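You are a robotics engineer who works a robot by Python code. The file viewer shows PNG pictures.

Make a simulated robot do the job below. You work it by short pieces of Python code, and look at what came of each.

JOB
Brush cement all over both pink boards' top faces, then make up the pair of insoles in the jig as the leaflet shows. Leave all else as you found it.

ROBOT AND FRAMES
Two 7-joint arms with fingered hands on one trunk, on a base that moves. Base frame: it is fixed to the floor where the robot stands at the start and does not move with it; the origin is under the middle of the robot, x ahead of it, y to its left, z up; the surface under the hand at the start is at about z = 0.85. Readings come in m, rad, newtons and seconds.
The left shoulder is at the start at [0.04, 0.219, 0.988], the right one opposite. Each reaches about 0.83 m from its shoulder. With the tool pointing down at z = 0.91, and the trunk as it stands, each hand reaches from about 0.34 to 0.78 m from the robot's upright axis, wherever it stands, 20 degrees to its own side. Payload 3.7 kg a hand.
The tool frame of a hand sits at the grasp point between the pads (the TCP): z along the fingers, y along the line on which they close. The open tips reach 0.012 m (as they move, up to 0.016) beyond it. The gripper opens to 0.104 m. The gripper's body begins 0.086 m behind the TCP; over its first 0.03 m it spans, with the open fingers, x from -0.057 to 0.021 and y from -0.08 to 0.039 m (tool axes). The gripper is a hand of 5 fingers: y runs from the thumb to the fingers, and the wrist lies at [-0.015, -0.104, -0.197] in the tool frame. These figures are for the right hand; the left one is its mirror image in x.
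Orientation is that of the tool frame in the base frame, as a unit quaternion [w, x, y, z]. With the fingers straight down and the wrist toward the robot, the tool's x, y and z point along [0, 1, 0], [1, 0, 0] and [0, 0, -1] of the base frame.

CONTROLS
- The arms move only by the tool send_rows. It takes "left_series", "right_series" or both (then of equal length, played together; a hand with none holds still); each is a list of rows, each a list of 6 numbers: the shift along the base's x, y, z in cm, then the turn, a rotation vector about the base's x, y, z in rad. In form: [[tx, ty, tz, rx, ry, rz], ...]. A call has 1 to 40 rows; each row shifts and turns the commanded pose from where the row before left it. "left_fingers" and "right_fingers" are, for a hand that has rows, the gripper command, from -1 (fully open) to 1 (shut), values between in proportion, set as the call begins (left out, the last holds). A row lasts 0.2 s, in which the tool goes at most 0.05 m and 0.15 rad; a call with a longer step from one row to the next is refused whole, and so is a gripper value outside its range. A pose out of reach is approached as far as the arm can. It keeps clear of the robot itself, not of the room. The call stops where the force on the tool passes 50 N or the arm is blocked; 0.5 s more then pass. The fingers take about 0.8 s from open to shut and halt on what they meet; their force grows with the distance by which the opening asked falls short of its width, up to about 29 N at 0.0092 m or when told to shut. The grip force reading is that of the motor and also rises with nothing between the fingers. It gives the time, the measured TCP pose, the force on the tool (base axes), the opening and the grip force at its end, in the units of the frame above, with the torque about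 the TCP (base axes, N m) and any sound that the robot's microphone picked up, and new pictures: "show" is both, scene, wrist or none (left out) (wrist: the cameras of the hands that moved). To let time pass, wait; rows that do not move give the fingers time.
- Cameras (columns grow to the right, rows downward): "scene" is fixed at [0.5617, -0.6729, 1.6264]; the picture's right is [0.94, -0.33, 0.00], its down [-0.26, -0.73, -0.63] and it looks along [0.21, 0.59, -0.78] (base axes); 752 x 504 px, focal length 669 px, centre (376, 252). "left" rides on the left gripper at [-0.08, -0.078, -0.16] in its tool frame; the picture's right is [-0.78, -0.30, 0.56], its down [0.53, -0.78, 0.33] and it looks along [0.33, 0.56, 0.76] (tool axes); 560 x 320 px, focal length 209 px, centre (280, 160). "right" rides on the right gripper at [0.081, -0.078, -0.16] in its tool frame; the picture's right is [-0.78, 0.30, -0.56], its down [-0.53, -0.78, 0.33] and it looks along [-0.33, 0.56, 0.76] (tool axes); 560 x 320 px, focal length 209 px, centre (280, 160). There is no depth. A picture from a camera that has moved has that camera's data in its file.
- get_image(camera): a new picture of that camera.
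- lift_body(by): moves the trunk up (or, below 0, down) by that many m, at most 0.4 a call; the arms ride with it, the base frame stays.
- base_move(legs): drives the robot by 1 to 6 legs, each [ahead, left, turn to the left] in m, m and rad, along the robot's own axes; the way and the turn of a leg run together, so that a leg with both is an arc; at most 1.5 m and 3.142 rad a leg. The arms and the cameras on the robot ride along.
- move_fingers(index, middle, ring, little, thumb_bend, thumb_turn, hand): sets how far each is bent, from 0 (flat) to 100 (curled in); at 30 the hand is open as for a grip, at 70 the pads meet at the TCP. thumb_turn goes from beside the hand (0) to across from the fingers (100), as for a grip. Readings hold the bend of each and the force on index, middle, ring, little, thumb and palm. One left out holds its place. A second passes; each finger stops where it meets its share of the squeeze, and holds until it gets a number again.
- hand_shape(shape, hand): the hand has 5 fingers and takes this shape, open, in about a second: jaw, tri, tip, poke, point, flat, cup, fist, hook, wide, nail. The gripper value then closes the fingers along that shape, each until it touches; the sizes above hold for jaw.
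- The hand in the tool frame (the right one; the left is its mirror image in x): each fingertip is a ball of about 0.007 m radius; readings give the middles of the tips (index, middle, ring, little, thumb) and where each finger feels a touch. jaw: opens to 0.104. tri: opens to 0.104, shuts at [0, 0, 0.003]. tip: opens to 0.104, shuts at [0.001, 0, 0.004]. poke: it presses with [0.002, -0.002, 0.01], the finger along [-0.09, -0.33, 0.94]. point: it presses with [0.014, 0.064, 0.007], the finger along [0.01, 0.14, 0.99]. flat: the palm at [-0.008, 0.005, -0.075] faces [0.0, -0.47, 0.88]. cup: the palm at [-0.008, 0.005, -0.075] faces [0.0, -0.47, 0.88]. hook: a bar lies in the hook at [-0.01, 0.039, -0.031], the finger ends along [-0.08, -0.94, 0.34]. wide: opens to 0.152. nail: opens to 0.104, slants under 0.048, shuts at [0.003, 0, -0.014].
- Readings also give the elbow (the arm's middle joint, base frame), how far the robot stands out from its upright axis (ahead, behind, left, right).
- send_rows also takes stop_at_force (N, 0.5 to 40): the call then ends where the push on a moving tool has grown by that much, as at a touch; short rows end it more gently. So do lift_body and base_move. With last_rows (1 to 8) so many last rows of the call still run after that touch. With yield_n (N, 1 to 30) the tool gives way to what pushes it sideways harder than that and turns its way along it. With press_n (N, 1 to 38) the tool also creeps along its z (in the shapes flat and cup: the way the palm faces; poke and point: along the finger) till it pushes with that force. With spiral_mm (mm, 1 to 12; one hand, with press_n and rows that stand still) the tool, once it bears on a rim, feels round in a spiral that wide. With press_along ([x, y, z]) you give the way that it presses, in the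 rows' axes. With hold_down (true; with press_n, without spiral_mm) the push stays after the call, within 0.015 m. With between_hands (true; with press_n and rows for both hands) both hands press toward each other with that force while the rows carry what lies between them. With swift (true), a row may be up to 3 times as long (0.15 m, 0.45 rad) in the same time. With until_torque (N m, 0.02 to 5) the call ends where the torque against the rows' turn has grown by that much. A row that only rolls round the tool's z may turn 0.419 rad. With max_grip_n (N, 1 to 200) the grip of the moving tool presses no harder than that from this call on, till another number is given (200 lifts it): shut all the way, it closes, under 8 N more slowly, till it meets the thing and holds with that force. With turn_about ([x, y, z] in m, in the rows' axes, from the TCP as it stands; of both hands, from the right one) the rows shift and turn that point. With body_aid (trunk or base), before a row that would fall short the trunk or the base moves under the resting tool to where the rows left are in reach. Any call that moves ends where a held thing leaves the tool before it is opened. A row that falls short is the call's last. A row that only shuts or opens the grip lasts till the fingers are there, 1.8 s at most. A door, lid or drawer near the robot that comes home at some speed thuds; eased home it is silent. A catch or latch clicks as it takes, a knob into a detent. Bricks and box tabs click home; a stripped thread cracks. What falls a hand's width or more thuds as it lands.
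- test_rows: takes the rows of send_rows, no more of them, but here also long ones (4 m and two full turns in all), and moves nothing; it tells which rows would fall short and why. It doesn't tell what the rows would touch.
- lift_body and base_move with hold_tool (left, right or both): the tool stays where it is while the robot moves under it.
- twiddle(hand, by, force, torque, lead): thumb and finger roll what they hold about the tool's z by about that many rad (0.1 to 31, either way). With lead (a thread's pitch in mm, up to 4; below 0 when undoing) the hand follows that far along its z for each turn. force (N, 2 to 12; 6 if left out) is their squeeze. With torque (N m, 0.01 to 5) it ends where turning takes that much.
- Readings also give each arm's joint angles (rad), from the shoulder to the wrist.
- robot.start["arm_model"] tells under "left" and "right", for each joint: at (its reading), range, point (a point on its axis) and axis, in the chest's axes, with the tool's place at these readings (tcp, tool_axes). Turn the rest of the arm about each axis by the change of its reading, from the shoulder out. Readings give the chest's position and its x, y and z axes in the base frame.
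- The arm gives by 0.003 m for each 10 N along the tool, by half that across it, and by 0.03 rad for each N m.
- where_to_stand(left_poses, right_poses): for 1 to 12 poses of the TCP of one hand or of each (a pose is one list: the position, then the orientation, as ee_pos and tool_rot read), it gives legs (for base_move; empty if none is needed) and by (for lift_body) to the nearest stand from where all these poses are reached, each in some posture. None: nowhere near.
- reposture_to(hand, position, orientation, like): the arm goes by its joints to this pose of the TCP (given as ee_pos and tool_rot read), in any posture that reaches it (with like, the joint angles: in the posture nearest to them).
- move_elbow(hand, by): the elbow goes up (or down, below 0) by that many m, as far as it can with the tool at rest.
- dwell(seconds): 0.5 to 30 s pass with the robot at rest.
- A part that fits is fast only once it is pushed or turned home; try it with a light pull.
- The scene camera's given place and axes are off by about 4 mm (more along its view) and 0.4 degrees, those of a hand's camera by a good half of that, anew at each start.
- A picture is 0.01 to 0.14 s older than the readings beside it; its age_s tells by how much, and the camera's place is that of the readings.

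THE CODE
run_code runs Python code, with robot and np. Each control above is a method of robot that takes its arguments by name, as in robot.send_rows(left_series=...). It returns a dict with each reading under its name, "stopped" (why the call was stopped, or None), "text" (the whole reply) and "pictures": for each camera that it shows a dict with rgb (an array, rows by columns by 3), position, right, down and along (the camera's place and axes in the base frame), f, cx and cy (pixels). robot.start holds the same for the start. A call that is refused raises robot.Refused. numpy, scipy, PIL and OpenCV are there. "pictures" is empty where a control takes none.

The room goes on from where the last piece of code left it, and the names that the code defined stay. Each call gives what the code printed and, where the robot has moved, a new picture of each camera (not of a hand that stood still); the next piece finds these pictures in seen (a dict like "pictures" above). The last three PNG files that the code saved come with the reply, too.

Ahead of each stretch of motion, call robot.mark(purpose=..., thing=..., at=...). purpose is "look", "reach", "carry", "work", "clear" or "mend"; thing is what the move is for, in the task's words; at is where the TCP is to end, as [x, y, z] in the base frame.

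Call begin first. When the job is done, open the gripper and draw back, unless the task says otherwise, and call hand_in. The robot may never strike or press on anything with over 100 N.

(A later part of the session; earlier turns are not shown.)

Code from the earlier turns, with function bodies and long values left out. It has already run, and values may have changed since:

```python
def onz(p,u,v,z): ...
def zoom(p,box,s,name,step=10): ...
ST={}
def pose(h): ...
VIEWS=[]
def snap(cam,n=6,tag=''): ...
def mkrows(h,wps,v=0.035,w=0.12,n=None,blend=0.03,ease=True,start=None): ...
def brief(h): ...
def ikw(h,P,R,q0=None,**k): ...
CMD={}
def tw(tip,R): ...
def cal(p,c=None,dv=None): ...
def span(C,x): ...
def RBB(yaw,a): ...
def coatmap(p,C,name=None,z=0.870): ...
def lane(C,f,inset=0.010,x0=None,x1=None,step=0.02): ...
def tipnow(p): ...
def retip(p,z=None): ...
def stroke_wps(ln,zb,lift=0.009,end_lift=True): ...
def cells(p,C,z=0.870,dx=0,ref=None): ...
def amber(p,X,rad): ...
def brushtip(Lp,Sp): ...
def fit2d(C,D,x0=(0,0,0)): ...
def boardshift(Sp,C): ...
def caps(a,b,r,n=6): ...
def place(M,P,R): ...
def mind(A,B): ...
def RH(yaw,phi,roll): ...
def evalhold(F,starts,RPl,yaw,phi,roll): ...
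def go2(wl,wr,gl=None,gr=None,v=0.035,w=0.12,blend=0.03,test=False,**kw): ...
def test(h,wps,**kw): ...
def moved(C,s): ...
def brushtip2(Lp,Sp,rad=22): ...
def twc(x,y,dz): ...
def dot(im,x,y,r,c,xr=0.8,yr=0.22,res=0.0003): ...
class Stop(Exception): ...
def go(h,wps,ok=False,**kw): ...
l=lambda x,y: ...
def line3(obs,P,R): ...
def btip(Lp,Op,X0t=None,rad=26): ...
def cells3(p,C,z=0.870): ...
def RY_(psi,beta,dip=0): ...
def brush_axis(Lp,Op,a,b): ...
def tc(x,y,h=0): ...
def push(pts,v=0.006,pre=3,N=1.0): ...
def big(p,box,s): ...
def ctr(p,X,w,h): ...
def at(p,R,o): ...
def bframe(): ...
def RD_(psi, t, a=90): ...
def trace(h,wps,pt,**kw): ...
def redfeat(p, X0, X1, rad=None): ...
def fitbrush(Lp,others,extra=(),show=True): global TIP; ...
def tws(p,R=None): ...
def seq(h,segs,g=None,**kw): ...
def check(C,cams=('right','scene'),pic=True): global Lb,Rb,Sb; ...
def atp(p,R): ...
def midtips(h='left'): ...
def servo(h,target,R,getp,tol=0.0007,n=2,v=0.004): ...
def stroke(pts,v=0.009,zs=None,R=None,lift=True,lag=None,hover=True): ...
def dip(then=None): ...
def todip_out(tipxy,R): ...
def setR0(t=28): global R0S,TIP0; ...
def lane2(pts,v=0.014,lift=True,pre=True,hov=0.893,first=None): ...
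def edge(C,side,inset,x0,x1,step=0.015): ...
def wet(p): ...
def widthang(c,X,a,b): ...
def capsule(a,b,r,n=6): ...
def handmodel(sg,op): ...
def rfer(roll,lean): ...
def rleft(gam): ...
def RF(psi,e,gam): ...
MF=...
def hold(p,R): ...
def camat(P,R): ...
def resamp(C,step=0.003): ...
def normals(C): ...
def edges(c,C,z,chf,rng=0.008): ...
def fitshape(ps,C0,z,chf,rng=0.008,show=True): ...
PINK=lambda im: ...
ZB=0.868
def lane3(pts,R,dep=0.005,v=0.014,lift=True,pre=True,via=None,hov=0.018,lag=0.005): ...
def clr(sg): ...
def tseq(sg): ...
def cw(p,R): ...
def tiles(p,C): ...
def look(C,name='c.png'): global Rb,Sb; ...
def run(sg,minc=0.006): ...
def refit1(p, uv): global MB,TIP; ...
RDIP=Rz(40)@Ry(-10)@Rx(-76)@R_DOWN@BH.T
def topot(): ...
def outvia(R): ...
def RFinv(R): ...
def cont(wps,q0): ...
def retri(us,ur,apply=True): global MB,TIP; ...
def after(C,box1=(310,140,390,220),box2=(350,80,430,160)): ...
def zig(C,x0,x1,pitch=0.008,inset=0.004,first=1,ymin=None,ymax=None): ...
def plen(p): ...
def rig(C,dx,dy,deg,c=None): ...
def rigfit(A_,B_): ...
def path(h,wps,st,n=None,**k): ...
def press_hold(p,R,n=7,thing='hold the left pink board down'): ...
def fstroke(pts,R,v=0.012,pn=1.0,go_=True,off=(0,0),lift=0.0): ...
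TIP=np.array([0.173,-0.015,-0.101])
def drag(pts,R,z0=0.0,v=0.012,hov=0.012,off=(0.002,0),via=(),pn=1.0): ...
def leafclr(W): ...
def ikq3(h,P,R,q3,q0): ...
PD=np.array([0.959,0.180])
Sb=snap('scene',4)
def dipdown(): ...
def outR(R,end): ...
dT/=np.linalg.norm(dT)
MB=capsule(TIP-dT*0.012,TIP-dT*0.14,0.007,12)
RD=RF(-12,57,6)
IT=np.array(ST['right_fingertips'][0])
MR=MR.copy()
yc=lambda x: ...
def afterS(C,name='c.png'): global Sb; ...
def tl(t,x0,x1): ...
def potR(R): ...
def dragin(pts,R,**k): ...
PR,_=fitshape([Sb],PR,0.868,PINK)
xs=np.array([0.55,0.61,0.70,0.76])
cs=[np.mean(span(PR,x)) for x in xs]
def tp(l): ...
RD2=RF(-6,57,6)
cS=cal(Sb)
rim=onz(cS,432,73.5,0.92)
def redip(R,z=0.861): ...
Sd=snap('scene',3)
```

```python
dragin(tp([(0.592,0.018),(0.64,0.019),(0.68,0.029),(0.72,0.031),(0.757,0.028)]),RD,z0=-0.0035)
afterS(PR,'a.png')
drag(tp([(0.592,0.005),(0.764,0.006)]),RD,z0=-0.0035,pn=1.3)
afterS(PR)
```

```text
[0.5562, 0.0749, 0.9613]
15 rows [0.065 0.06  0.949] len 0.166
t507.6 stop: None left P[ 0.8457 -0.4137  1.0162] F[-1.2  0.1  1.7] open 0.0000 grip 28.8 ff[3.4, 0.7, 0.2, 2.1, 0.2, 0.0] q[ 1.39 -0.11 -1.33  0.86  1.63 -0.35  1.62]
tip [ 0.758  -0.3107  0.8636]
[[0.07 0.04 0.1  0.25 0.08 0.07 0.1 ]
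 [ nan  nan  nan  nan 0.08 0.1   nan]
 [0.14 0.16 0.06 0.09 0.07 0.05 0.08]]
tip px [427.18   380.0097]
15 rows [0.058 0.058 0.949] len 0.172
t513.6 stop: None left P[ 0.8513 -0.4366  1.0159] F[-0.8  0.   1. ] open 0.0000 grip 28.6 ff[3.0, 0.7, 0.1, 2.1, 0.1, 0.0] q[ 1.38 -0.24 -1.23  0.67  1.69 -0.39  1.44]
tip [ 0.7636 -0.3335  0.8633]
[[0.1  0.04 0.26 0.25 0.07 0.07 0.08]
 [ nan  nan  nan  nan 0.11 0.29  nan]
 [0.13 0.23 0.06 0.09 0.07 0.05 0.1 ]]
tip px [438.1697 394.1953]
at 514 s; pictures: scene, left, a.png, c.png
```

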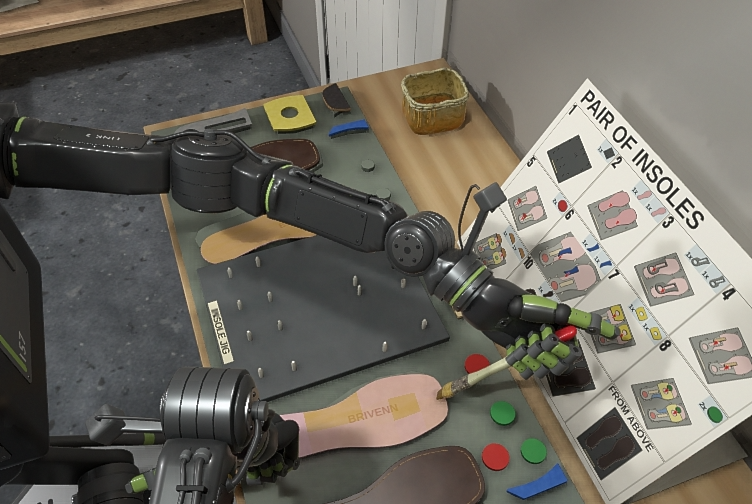

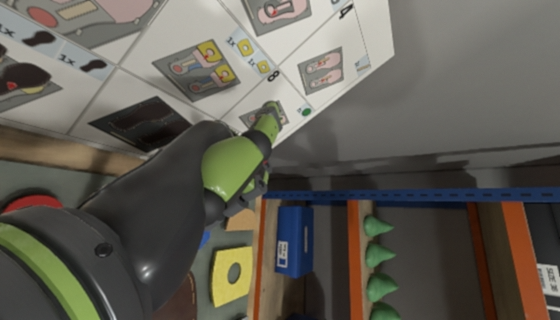

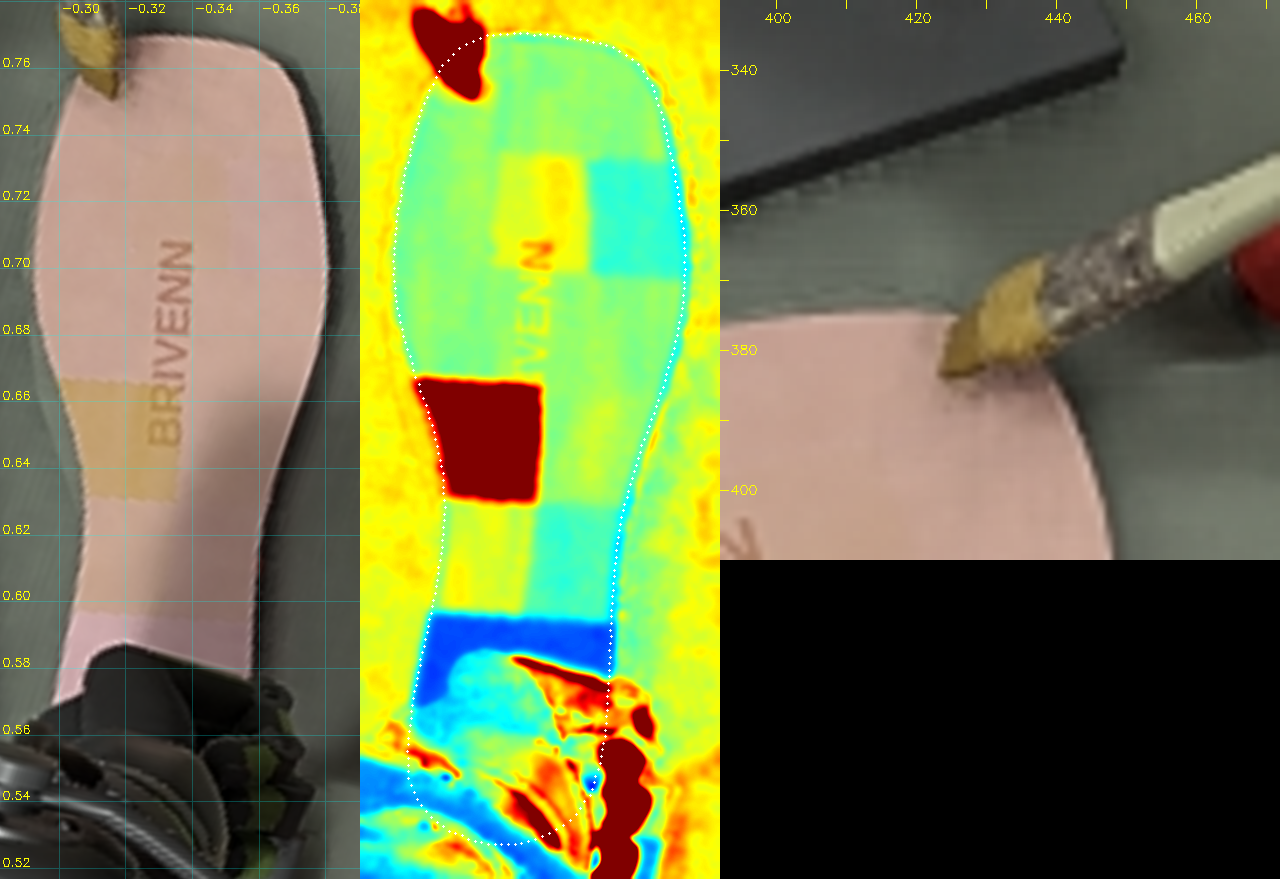

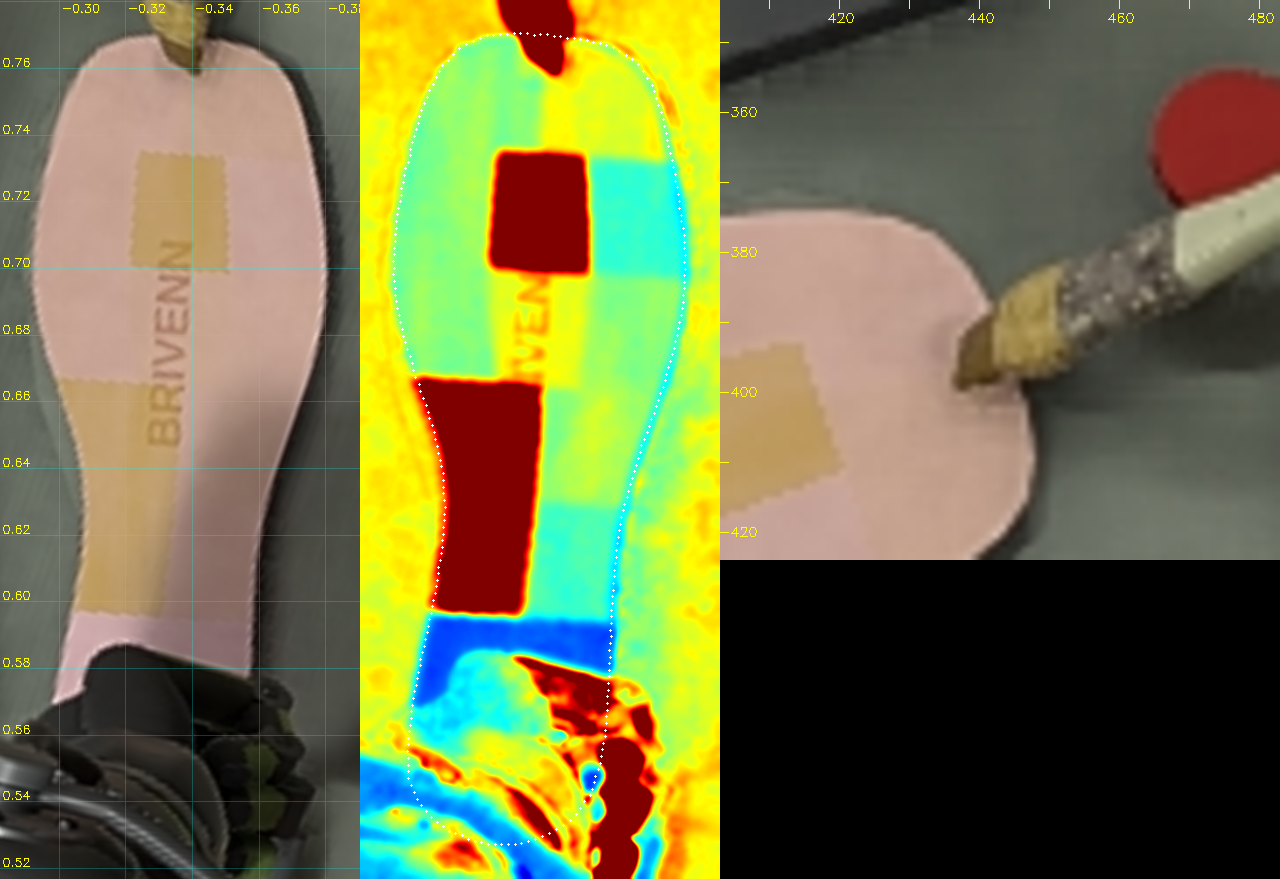

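```python
drag(tp([(0.665,0.028),(0.69,0.037),(0.73,0.036),(0.752,0.030),(0.765,0.018)]),RD2,z0=-0.0035,pn=1.3)
afterS(PR)
```

```text
11 rows [0.126 0.132 0.949] len 0.108
t518.0 stop: None left P[ 0.8626 -0.4169  1.0168] F[-1.3 -0.1  0. ] open 0.0000 grip 29.0 ff[2.8, 0.7, 0.1, 1.6, 0.0, 0.0] q[ 1.46 -0.14 -1.48  0.84  1.38 -0.25  2.04]
tip [ 0.7654 -0.3241  0.8634]
[[0.11 0.04 0.26 0.25 0.1  0.07 0.08]
 [ nan  nan  nan  nan 0.11 0.29  nan]
 [0.12 0.2  0.06 0.09 0.08 0.05 0.1 ]]
tip px [436.5853 387.3331]
at 518 s; pictures: scene, left, c.png
```

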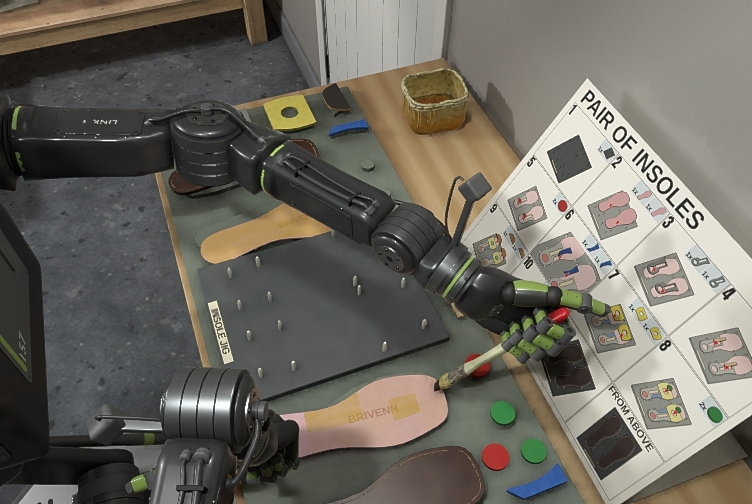

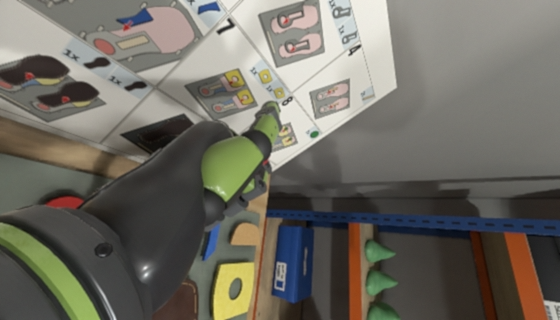

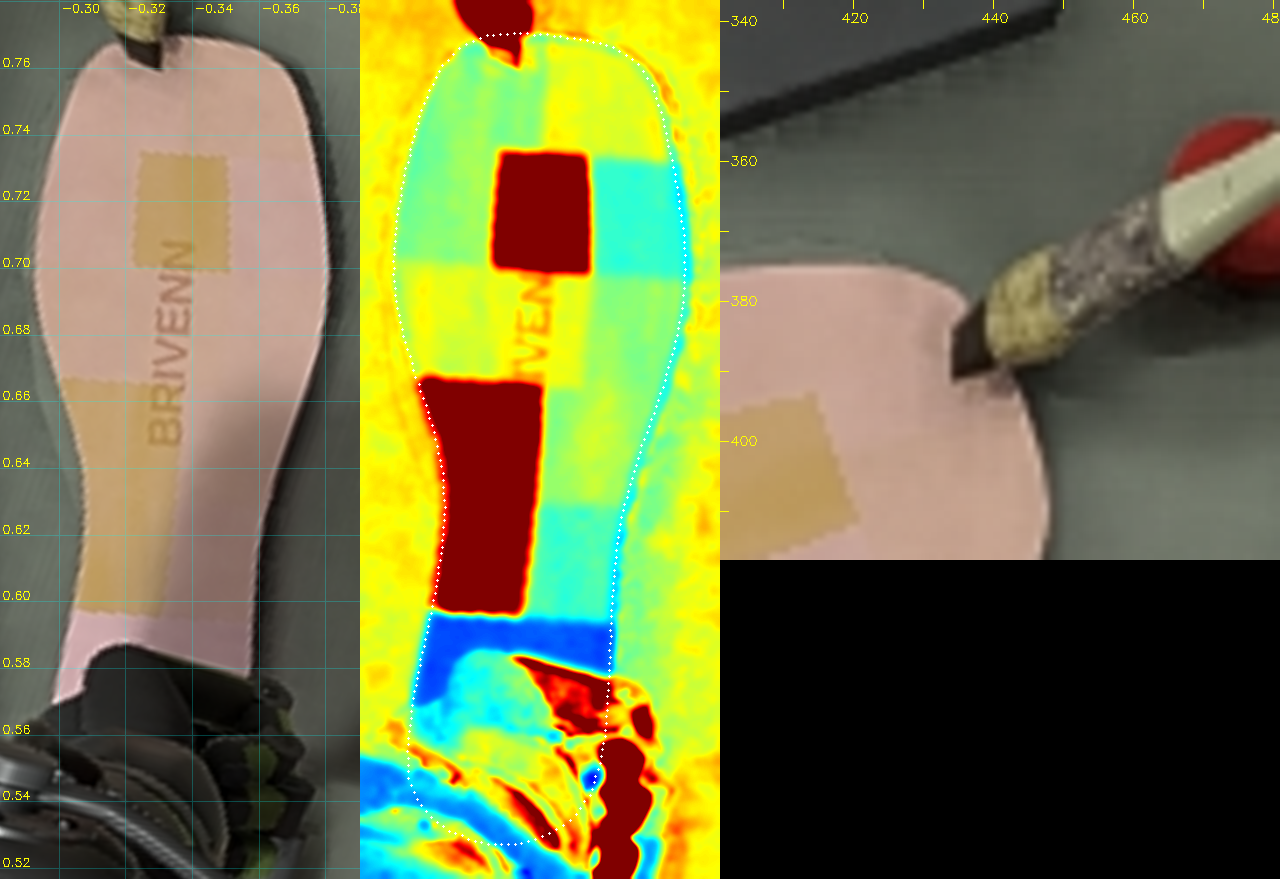

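```python
redip(RD2,z=0.865)
dragin(tp([(0.592,-0.022),(0.63,-0.023),(0.66,-0.031),(0.685,-0.036),(0.715,-0.035),(0.74,-0.028),(0.758,-0.020)]),RD,z0=-0.004,pn=1.2)
drag(tp([(0.592,-0.008),(0.66,-0.009),(0.685,-0.013),(0.70,-0.020),(0.735,-0.021)]),RD,z0=-0.004,pn=1.2)
afterS(PR)
```

```text
q6 max -0.13 leaf 0.062
left P[1.0119 0.0646 1.0237] F[ 0.2  0.5 -1.2] open 0.0000 grip 29.7 ff[1.5, 0.9, 0.1, 2.3, 0.2, 0.0] q[ 1.18  0.55 -0.96  0.99  0.37 -0.09  1.98]
[0.5248, -0.028, 1.2281]
17 rows [0.047 0.053 0.948] len 0.171
t531.4 stop: None left P[ 0.8471 -0.4632  1.0156] F[-0.4  0.6  1.8] open 0.0000 grip 29.0 ff[2.6, 0.7, 0.2, 2.1, 0.4, 0.0] q[ 1.51 -0.32 -1.61  0.56  2.31 -0.26  1.22]
tip [ 0.759  -0.3612  0.8625]
13 rows [0.052 0.059 0.948] len 0.146
t536.8 stop: None left P[ 0.8236 -0.4627  1.0148] F[0.2 0.2 1.5] open 0.0000 grip 28.8 ff[3.5, 1.0, 0.2, 1.8, 0.1, 0.0] q[ 1.61 -0.24 -1.84  0.8   2.36 -0.09  1.43]
tip [ 0.7357 -0.3602  0.8619]
[[0.09 0.04 0.26 0.25 0.1  0.08 0.09]
 [ nan  nan  nan  nan 0.11 0.29  nan]
 [0.13 0.28 0.1  0.26 0.1  0.1  0.15]]
tip px [425.3921 420.4217]
at 537 s; pictures: scene, left, c.png
```

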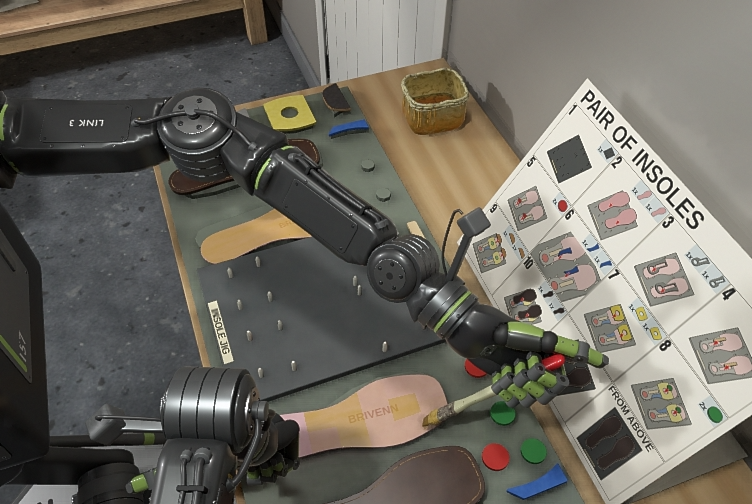

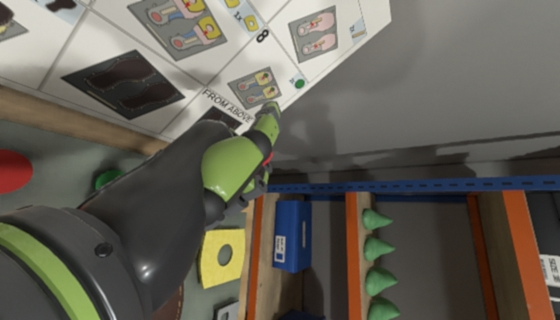

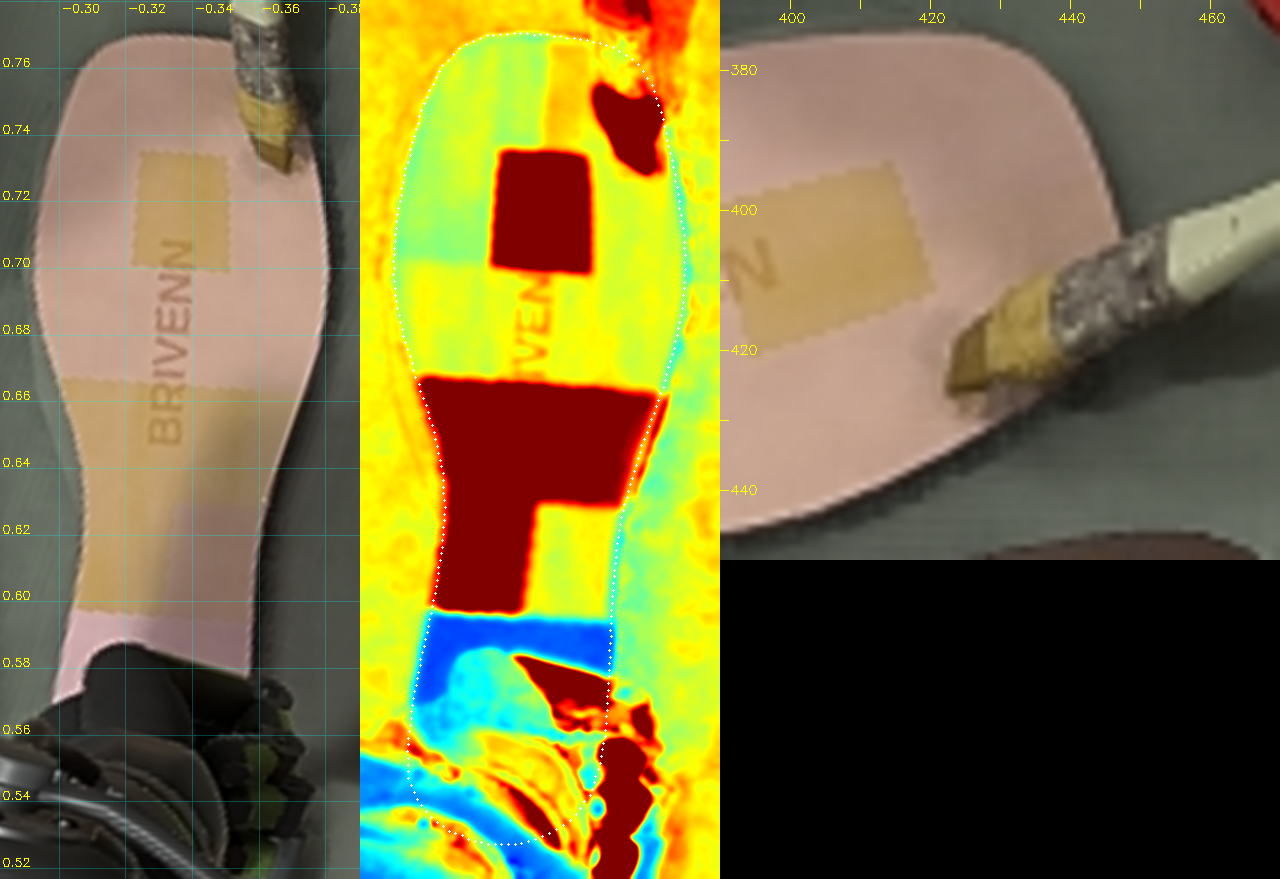

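```python
fstroke(tp([(0.75,-0.013),(0.767,-0.006)]),RD,pn=1.2)
drag(tp([(0.662,-0.022),(0.70,-0.026),(0.735,-0.028)]),RD,z0=-0.005,pn=1.2)
afterS(PR); print(ST['left_elbow'])
```

```text
4 rows [0.145 0.177 0.945] len 0.033
t538.1 stop: None left P[ 0.8545 -0.4501  1.0144] F[-1.1 -0.3  0.6] open 0.0000 grip 28.3 ff[3.9, 1.1, 0.3, 2.7, 0.4, 0.0] q[ 1.5  -0.28 -1.58  0.58  2.31 -0.28  1.19]
tip [ 0.7671 -0.3475  0.8613]
7 rows [0.091 0.109 0.947] len 0.074
t541.9 stop: None left P[ 0.8239 -0.4683  1.0159] F[ 1.1 -0.8  2.1] open 0.0000 grip 28.8 ff[3.0, 1.0, 0.2, 2.6, 0.2, 0.0] q[ 1.6  -0.26 -1.83  0.75  2.39 -0.1   1.38]
tip [ 0.7367 -0.3661  0.8624]
[[0.09 0.04 0.26 0.25 0.1  0.09 0.09]
 [ nan  nan  nan  nan 0.11 0.29  nan]
 [0.15 0.23 0.1  0.25 0.25 0.26 0.3 ]]
tip px [428.0056 424.2497]
[0.5627, -0.0281, 1.0861]
at 542 s; pictures: scene, left, c.png
```

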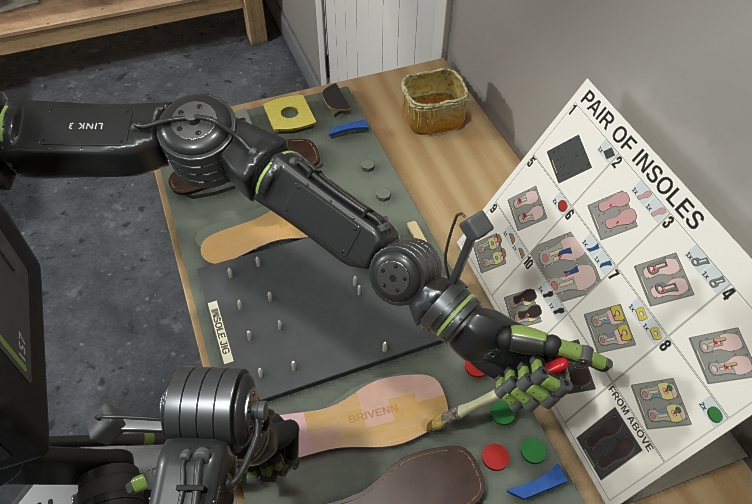

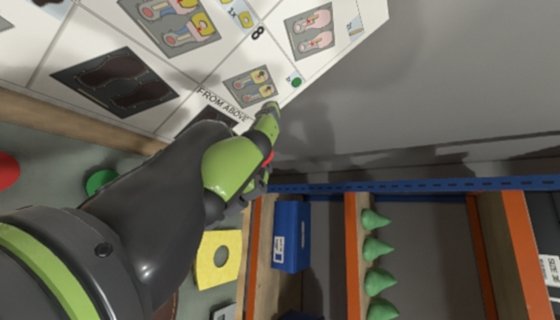

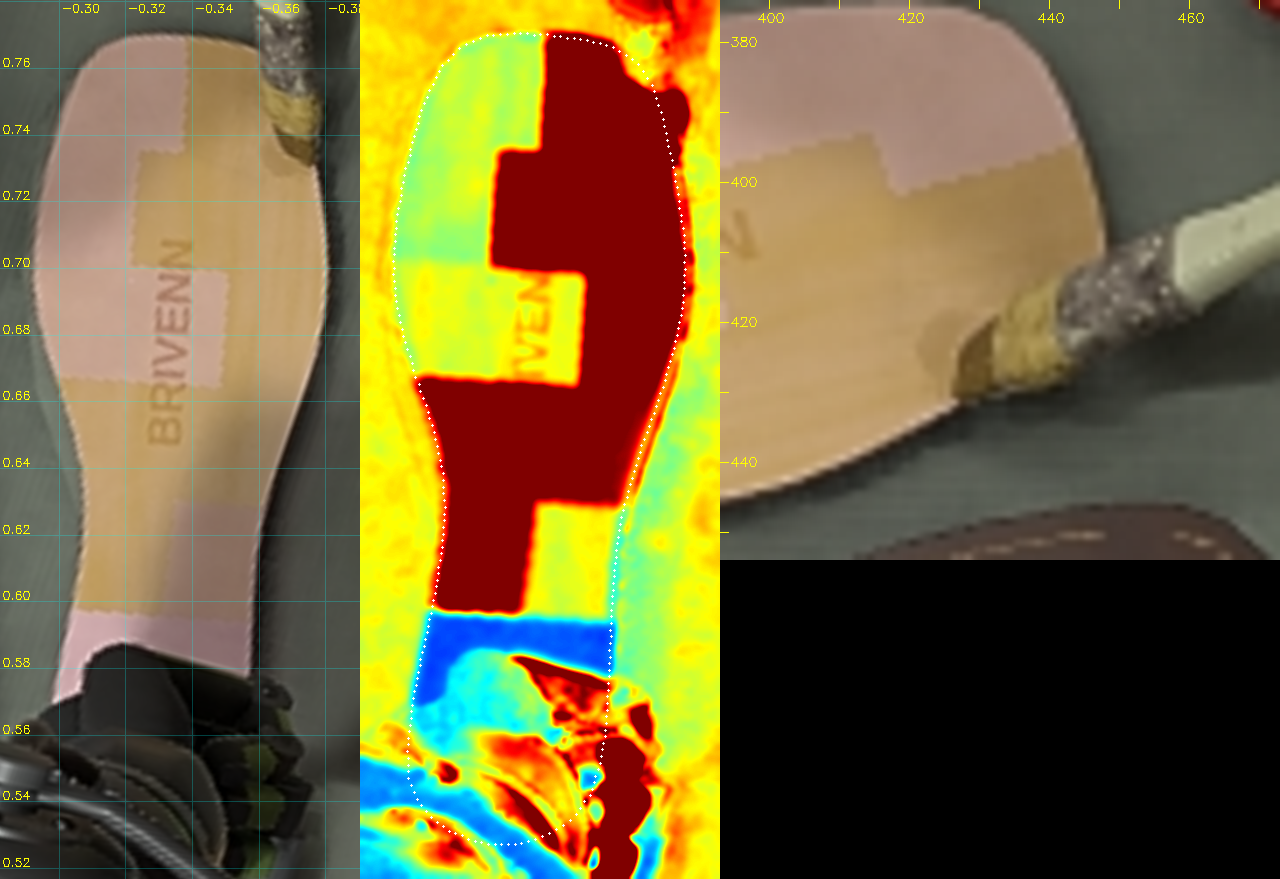

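```python
drag(tp([(0.662,0.010),(0.698,0.014),(0.712,0.023),(0.74,0.022),(0.765,0.018)]),RD,z0=-0.005,pn=1.2)
afterS(PR); print(ST['left_elbow'])
```

```text
10 rows [0.115 0.122 0.947] len 0.106
t545.9 stop: None left P[ 0.8553 -0.4243  1.0149] F[-0.5  0.4  1.2] open 0.0000 grip 28.5 ff[3.2, 1.1, 0.2, 2.4, 0.1, 0.0] q[ 1.54 -0.18 -1.68  0.73  2.42 -0.22  1.18]
tip [ 0.7676 -0.3222  0.8616]
[[0.1  0.04 0.26 0.25 0.1  0.1  0.1 ]
 [ nan  nan  nan  nan 0.11 0.29  nan]
 [0.17 0.14 0.1  0.26 0.25 0.26 0.28]]
tip px [437.5698 386.192 ]
[0.5668, -0.0037, 1.07]
at 546 s; pictures: scene, left, c.png
```

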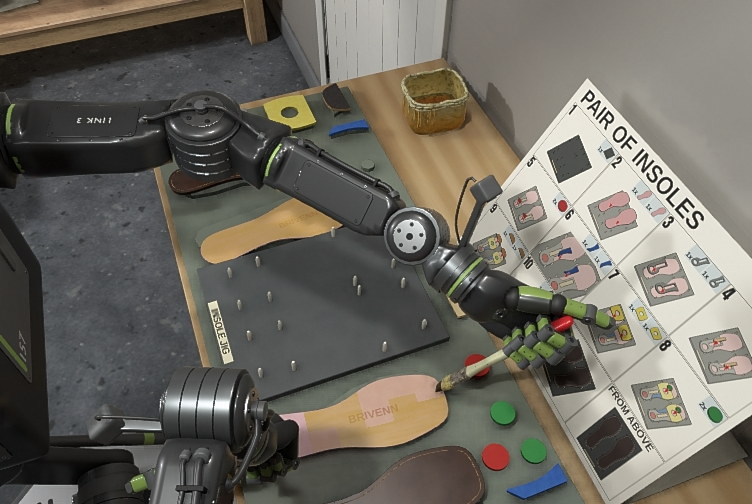

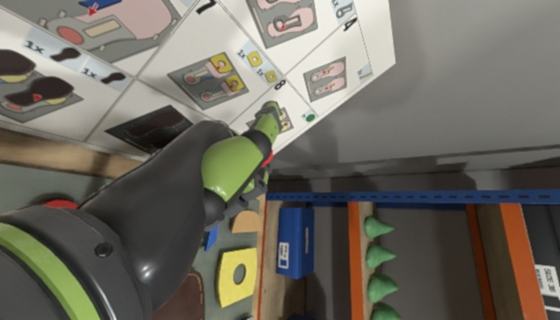

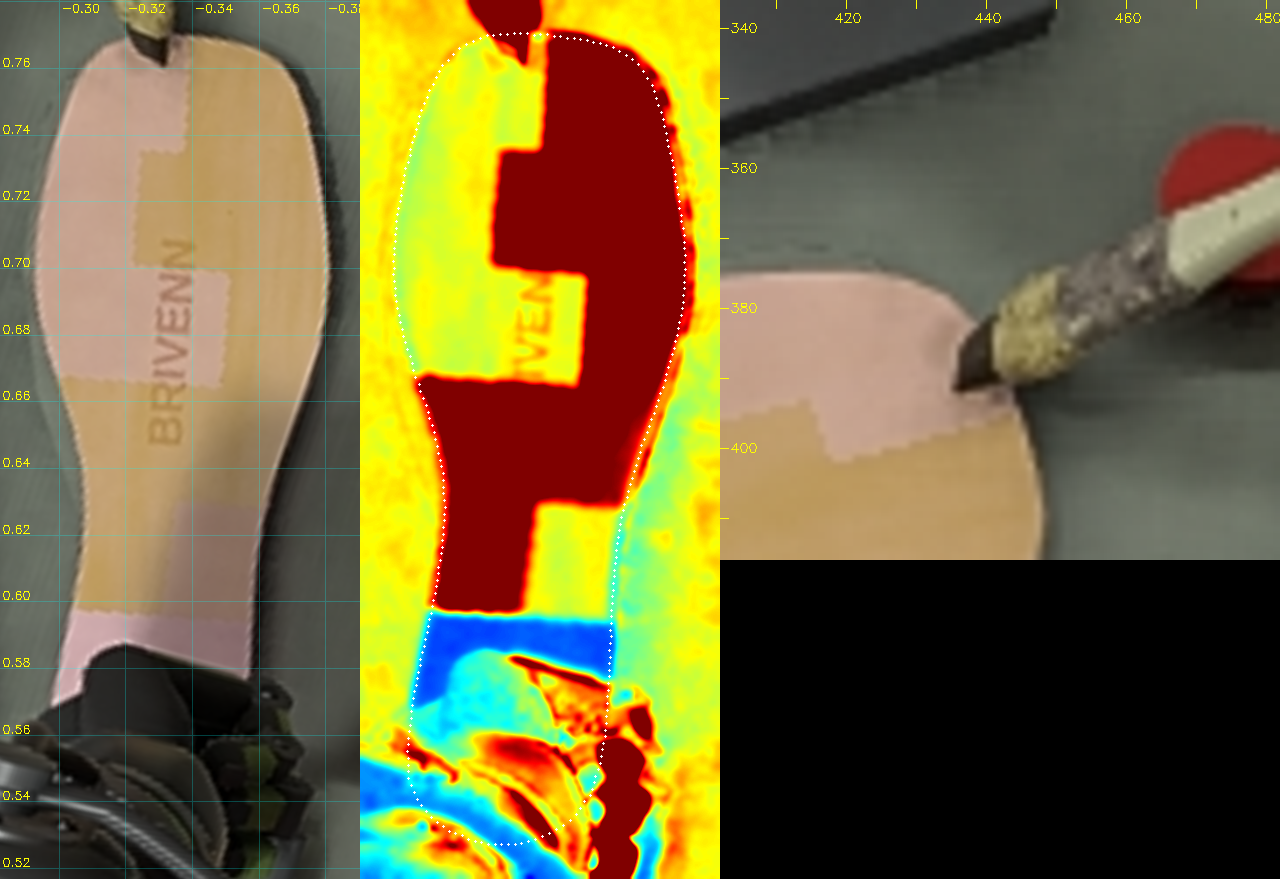

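```python
def retS(uv,z=0.869):
    global TIP,MB,dT
    P_,R_=pose('left'); X=onz(cal(Sb),*uv,z); T=(X-P_)@R_; print('TIP',TIP,'->',T); TIP=T
    dT=TIP-np.array([-0.008,0.010,-0.059]); dT/=np.linalg.norm(dT); MB=capsule(TIP-dT*0.012,TIP-dT*0.14,0.007,12)
retS((436.3,389),0.8675)
redip(RD,z=0.866)
dragin(tp([(0.662,0.020),(0.70,0.026),(0.735,0.030),(0.752,0.024),(0.765,0.012)]),RD,z0=-0.001,pn=1.2)
drag(tp([(0.662,-0.003),(0.702,-0.003)]),RD,z0=-0.001,pn=1.2)
afterS(PR); print(ST['left_elbow'])
```

```text
TIP [ 0.1752 -0.0134 -0.1036] -> [ 0.1723 -0.0197 -0.0972]
q6 max 0.28 leaf 0.067
left P[1.0169 0.0744 1.0268] F[-0.1 -1.   0.2] open 0.0000 grip 28.7 ff[2.0, 1.4, 0.1, 2.8, 0.1, 0.1] q[ 1.68  0.56 -2.1   0.96  2.1   0.39  1.13]
[0.5664, 0.0462, 1.1612]
11 rows [0.126 0.125 0.945] len 0.110
t558.4 stop: None left P[ 0.8597 -0.4279  1.015 ] F[1.  0.6 0.9] open 0.0000 grip 28.8 ff[2.7, 1.2, 0.0, 1.9, 0.2, 0.0] q[ 1.54 -0.2  -1.7   0.67  2.54 -0.24  1.08]
tip [ 0.768  -0.3317  0.8672]
4 rows [0.11  0.113 0.945] len 0.040
t561.4 stop: None left P[ 0.7959 -0.4365  1.0148] F[-0.2 -0.2  0.8] open 0.0000 grip 29.1 ff[3.3, 1.2, 0.2, 2.1, 0.3, 0.0] q[ 1.75 -0.13 -2.01  1.1   2.68  0.1   1.3 ]
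tip [ 0.7037 -0.3404  0.8672]
[[0.11 0.05 0.26 0.25 0.27 0.29 0.3 ]
 [ nan  nan  nan  nan 0.29 0.41  nan]
 [0.19 0.2  0.1  0.25 0.25 0.26 0.29]]
tip px [395.3022 412.2573]
[0.5697, 0.0122, 1.1226]
at 561 s; pictures: scene, left, c.png
```

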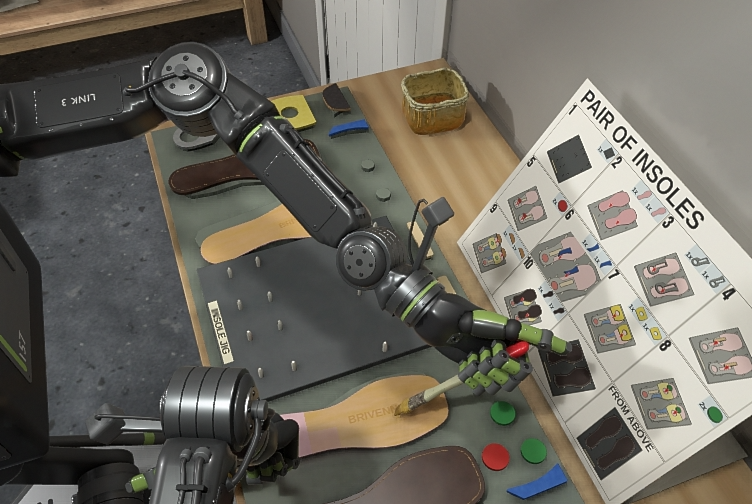

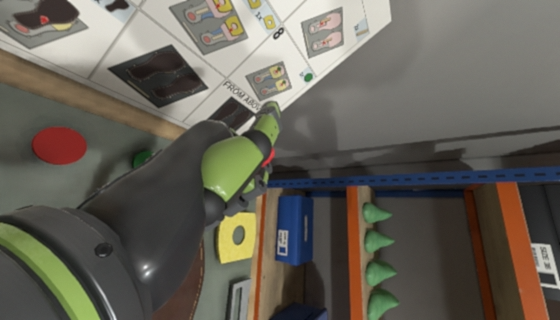

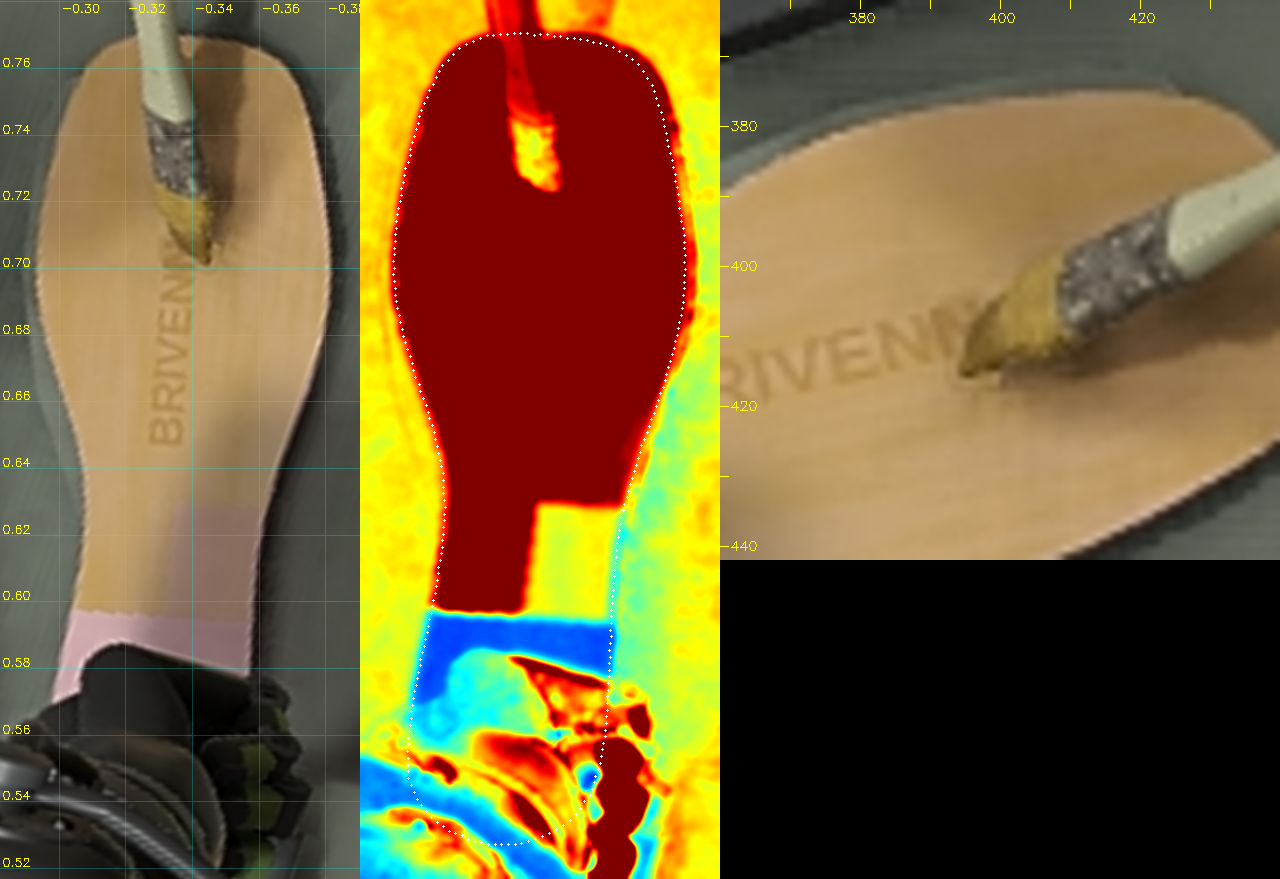

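```python
ext=[(0.528,-0.322),(0.535,-0.34),(0.55,-0.348),(0.60,-0.352),(0.535,-0.305),(0.60,-0.308)]
for hx,hy in [(0.725,-0.345),(0.745,-0.345)]:
  for yaw in (110,125,140):
    for phi,roll in ((28,-5),(28,15),(20,15),(20,25)):
        Rh=RH(yaw,phi,roll); ph=hold((hx,hy),Rh)[0]; M=place(MR,ph,Rh); far=np.linalg.norm(M[:,:3]-[hx,hy,0.875],axis=1)>0.035
        fd=Rh@(IT-[0.012,0.047,-0.064]); s=ikw('right',ph,Rh)
        print(hx,yaw,phi,roll,'zmin %.3f leaf %.3f elev %.0f'%((M[far,2]-M[far,3]).min(),leafclr(M),np.degrees(np.arcsin(-fd[2]/np.linalg.norm(fd)))),[round(float(min(min(mind(place(MF,*tw((x,y,0.868),RF(*o))),M),mind(place(MB,*tw((x,y,0.868),RF(*o))),M)) for x,y in ext)),3) for o in [(-12,57,6),(0,57,6),(8,57,0)]],'ik %.3f %.2f'%(s[1],s[2]))
for o in [(-12,57,6),(-4,57,6),(0,57,6),(8,57,0),(0,57,-10)]:
    R=RF(*o); w=[tw((0.70,-0.34,0.885),RD),tw((0.53,-0.335,0.88),R),tw((0.528,-0.335,0.868),R)]
    print(o,np.round(R@dT,2),np.round(cont(w,ST['left_joint angles'])[-1],2),robot.test_rows(left_series=mkrows('left',w,start=CMD['left']))['text'].split('\n')[0][:150])
```

```text
0.725 110 28 -5 zmin 0.904 leaf 0.117 elev 79 [-0.039, -0.029, -0.017] ik 0.000 0.48
0.725 110 28 15 zmin 0.893 leaf 0.104 elev 77 [-0.021, -0.02, -0.01] ik 0.000 0.28
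0.725 110 20 15 zmin 0.885 leaf 0.099 elev 71 [-0.008, -0.001, 0.012] ik 0.000 0.25
0.725 110 20 25 zmin 0.876 leaf 0.094 elev 65 [-0.012, 0.006, 0.018] ik 0.000 0.08
0.725 125 28 -5 zmin 0.904 leaf 0.113 elev 79 [-0.031, -0.042, -0.024] ik 0.000 0.45
0.725 125 28 15 zmin 0.893 leaf 0.098 elev 77 [-0.012, -0.014, -0.013] ik 0.000 0.25
0.725 125 20 15 zmin 0.885 leaf 0.090 elev 71 [0.006, 0.0, 0.007] ik 0.000 0.18
0.725 125 20 25 zmin 0.876 leaf 0.079 elev 65 [0.002, 0.014, 0.022] ik 0.017 0.00
0.725 140 28 -5 zmin 0.904 leaf 0.113 elev 79 [-0.033, -0.042, -0.034] ik 0.000 0.41
0.725 140 28 15 zmin 0.893 leaf 0.095 elev 77 [-0.001, -0.01, -0.011] ik 0.000 0.24
0.725 140 20 15 zmin 0.885 leaf 0.085 elev 71 [0.014, 0.008, 0.006] ik 0.000 0.12
0.725 140 20 25 zmin 0.876 leaf 0.073 elev 65 [0.019, 0.024, 0.023] ik 0.017 0.00
0.745 110 28 -5 zmin 0.904 leaf 0.100 elev 79 [-0.029, -0.03, -0.013] ik 0.000 0.47
0.745 110 28 15 zmin 0.893 leaf 0.086 elev 77 [-0.018, -0.002, 0.005] ik 0.000 0.25
0.745 110 20 15 zmin 0.885 leaf 0.081 elev 71 [0.0, 0.014, 0.024] ik 0.000 0.20
0.745 110 20 25 zmin 0.876 leaf 0.077 elev 65 [-0.005, 0.013, 0.025] ik 0.011 0.00
0.745 125 28 -5 zmin 0.904 leaf 0.096 elev 79 [-0.017, -0.029, -0.017] ik 0.000 0.43
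0.745 125 28 15 zmin 0.893 leaf 0.080 elev 77 [0.002, 0.005, 0.006] ik 0.000 0.21
0.745 125 20 15 zmin 0.885 leaf 0.073 elev 71 [0.019, 0.019, 0.024] ik 0.000 0.08
0.745 125 20 25 zmin 0.876 leaf 0.062 elev 65 [0.015, 0.025, 0.035] ik 0.024 0.00
0.745 140 28 -5 zmin 0.904 leaf 0.095 elev 79 [-0.014, -0.023, -0.019] ik 0.000 0.40
0.745 140 28 15 zmin 0.893 leaf 0.078 elev 77 [0.015, 0.009, 0.008] ik 0.000 0.19
0.745 140 20 15 zmin 0.885 leaf 0.068 elev 71 [0.03, 0.026, 0.025] ik 0.010 0.06
0.745 140 20 25 zmin 0.876 leaf 0.056 elev 65 [0.026, 0.035, 0.04] ik 0.028 0.00
(-12, 57, 6) [-0.58  0.2  -0.79] [ 2.37 -0.38 -2.37  1.84  2.86  0.78  1.81  0.01  1.28] left hand would fall short: row 6, 7 (row 6: the arm would meet the robot's body; short by 0.025 m and 0.0 rad; another posture of the arm reaches the
(-4, 57, 6) [-0.6   0.12 -0.79] [ 2.47 -0.4  -2.4   1.89  2.86  0.86  1.86  0.07  1.3 ] left hand would fall short: row 4, 5, 6, 7 (row 4: the arm would meet the robot's body; short by 0.008 m and 0.0 rad; another posture of the arm reach
(0, 57, 6) [-0.61  0.07 -0.79] [ 2.5  -0.4  -2.39  1.93  2.86  0.9   1.82  0.1   1.3 ] left hand would fall short: row 4, 5, 6, 7 (row 4: the arm would meet the robot's body; short by 0.02 m and 0.035 rad; another posture of the arm reac
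(8, 57, 0) [-0.61 -0.   -0.8 ] [ 2.44 -0.4  -2.37  1.98  2.86  1.01  1.77  0.13  1.29] left hand would fall short: row 4, 5, 6, 7 (row 4: the arm would meet the robot's body; short by 0.024 m and 0.035 rad; another posture of the arm rea
(0, 57, -10) [-0.59  0.09 -0.8 ] [ 1.93 -0.03 -2.09  1.88  2.84  0.77  1.28  0.    1.18] every row is in reach
at 561 s; pictures: scene
```

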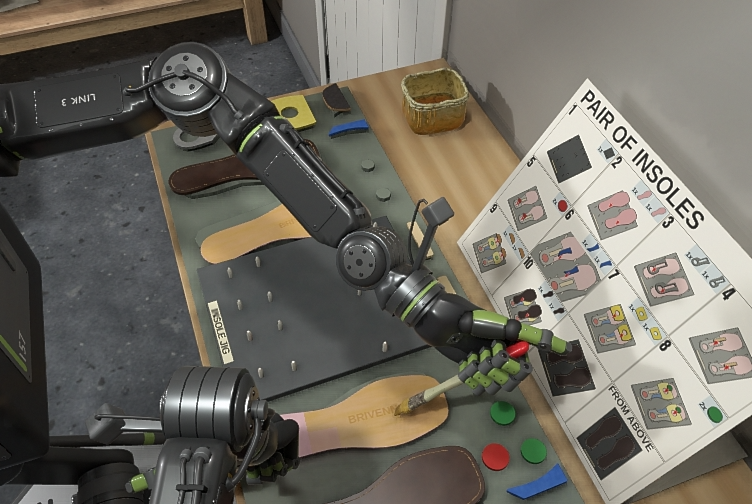

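```python
M=place(MR,*pose('right'))
for o in [(-4,57,-8),(0,57,-10),(6,57,-10),(6,54,-12)]:
    R=RF(*o); print(o,np.round(R@dT,2),[(round(float(mind(place(MF,*tw((0.56,y,0.868),R)),M)),3),round(float(mind(place(MB,*tw((0.56,y,0.868),R)),M)),3)) for y in (-0.303,-0.325,-0.349)])
    for x in (0.56,0.528):
        w=[tw((0.70,-0.34,0.885),RD),tw((x+0.003,-0.345,0.88),R),tw((x,-0.345,0.868),R)]
        print('   ',x,np.round(cont(w,ST['left_joint angles'])[-1],2),robot.test_rows(left_series=mkrows('left',w,start=CMD['left']))['text'].split('\n')[0][:90])
ext1=[(0.528,-0.322),(0.535,-0.34),(0.55,-0.348),(0.566,-0.349),(0.535,-0.305),(0.566,-0.303)]
for hx,hy in [(0.74,-0.345)]:
  for yaw in (100,115,130):
    for phi,roll in ((28,5),(28,15),(22,12),(20,15)):
        Rh=RH(yaw,phi,roll); ph=hold((hx,hy),Rh)[0]; M=place(MR,ph,Rh); far=np.linalg.norm(M[:,:3]-[hx,hy,0.875],axis=1)>0.035; s=ikw('right',ph,Rh)
        print(hx,yaw,phi,roll,'zmin %.3f'%((M[far,2]-M[far,3]).min()),[round(float(min(min(mind(place(MF,*tw((x,y,0.868),RF(*o))),M),mind(place(MB,*tw((x,y,0.868),RF(*o))),M)) for x,y in ext1)),3) for o in [(0,57,-10),(6,57,-10),(6,62,-12)]],'ik %.3f %.2f'%(s[1],s[2]))
```

```text
(-4, 57, -8) [-0.58  0.13 -0.8 ] [(0.029, 0.022), (0.03, 0.015), (0.028, 0.021)]
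    0.56 [ 1.87 -0.03 -2.06  1.73  2.78  0.6   1.29  0.    1.17] every row is in reach
    0.528 [ 1.92 -0.06 -2.08  1.83  2.84  0.7   1.28  0.    1.18] every row is in reach
(0, 57, -10) [-0.59  0.09 -0.8 ] [(0.032, 0.022), (0.031, 0.015), (0.03, 0.023)]
    0.56 [ 1.88 -0.03 -2.07  1.75  2.8   0.66  1.29  0.    1.17] every row is in reach
    0.528 [ 1.94 -0.06 -2.09  1.85  2.85  0.77  1.3   0.    1.18] every row is in reach
(6, 57, -10) [-0.59  0.03 -0.8 ] [(0.038, 0.023), (0.034, 0.015), (0.031, 0.023)]
    0.56 [ 2.04 -0.13 -2.21  1.8   2.86  0.82  1.46  0.01  1.21] left hand would fall short: row 6 (row 6: the arm would meet the robot's body; short by 0.
    0.528 [ 2.16 -0.22 -2.27  1.9   2.86  0.94  1.58  0.03  1.24] left hand would fall short: row 5, 6, 7 (row 5: the arm would meet the robot's body; short
(6, 54, -12) [-0.63  0.03 -0.77] [(0.042, 0.023), (0.039, 0.016), (0.035, 0.023)]
    0.56 [ 1.91 -0.04 -2.11  1.77  2.86  0.73  1.35  0.    1.18] every row is in reach
    0.528 [ 2.04 -0.13 -2.19  1.87  2.86  0.86  1.49  0.01  1.21] left hand would fall short: row 7 (row 7: the arm would meet the robot's body; short by 0.
0.74 100 28 5 zmin 0.902 [0.004, 0.01, 0.013] ik 0.000 0.40
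0.74 100 28 15 zmin 0.893 [-0.001, 0.007, 0.01] ik 0.000 0.29
0.74 100 22 12 zmin 0.890 [0.012, 0.019, 0.022] ik 0.000 0.32
0.74 100 20 15 zmin 0.885 [0.014, 0.022, 0.025] ik 0.000 0.28
0.74 115 28 5 zmin 0.902 [0.016, 0.016, 0.034] ik 0.000 0.36
0.74 115 28 15 zmin 0.893 [0.021, 0.029, 0.034] ik 0.000 0.24
0.74 115 22 12 zmin 0.890 [0.036, 0.039, 0.049] ik 0.000 0.25
0.74 115 20 15 zmin 0.885 [0.039, 0.044, 0.051] ik 0.000 0.18
0.74 130 28 5 zmin 0.902 [0.026, 0.022, 0.04] ik 0.000 0.33
0.74 130 28 15 zmin 0.893 [0.033, 0.038, 0.041] ik 0.000 0.21
0.74 130 22 12 zmin 0.890 [0.047, 0.045, 0.058] ik 0.000 0.18
0.74 130 20 15 zmin 0.885 [0.052, 0.052, 0.064] ik 0.000 0.08
at 561 s; pictures: scene
```

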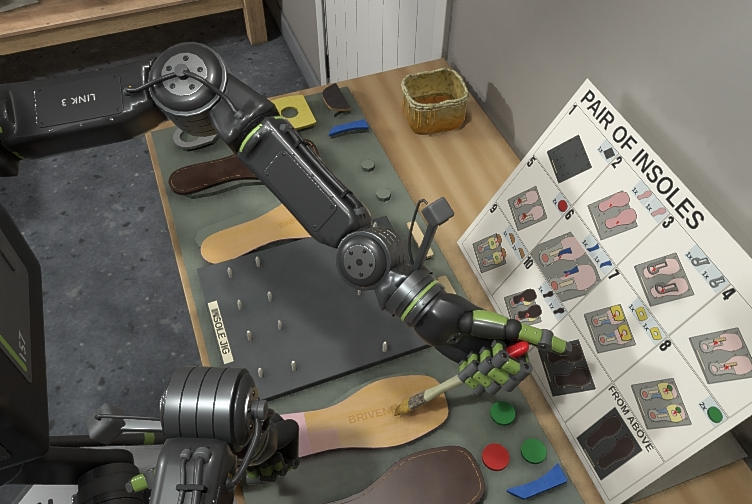

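```python
RE=RF(-3,57,-12)
robot.mark(purpose='work',thing='brush cement on the right pink board',at=list(map(float,tw((0.63,-0.347,ZB),RE)[0])))
drag(tp([(0.558,-0.015),(0.632,-0.015)]),RE,z0=-0.001,pn=1.2,via=[tw((0.63,-0.342,0.884),RE)])
afterS(PR); print(ST['left_elbow'])
```

```text
7 rows [0.041 0.029 0.945] len 0.074
t565.5 stop: None left P[ 0.7187 -0.4284  1.0288] F[-0.9 -0.7 -0.3] open 0.0000 grip 29.3 ff[2.8, 1.2, 0.3, 2.8, 0.6, 0.1] q[ 1.66  0.02 -1.88  1.42  2.51  0.26  1.34]
tip [ 0.6327 -0.3484  0.8684]
[[0.15 0.05 0.26 0.26 0.29 0.23 0.58]
 [ nan  nan  nan  nan 0.23 0.3   nan]
 [0.18 0.17 0.2  0.26 0.25 0.28 0.3 ]]
tip px [341.8233 435.8949]
[0.578, 0.0638, 1.1026]
at 566 s; pictures: scene, left, c.png
```

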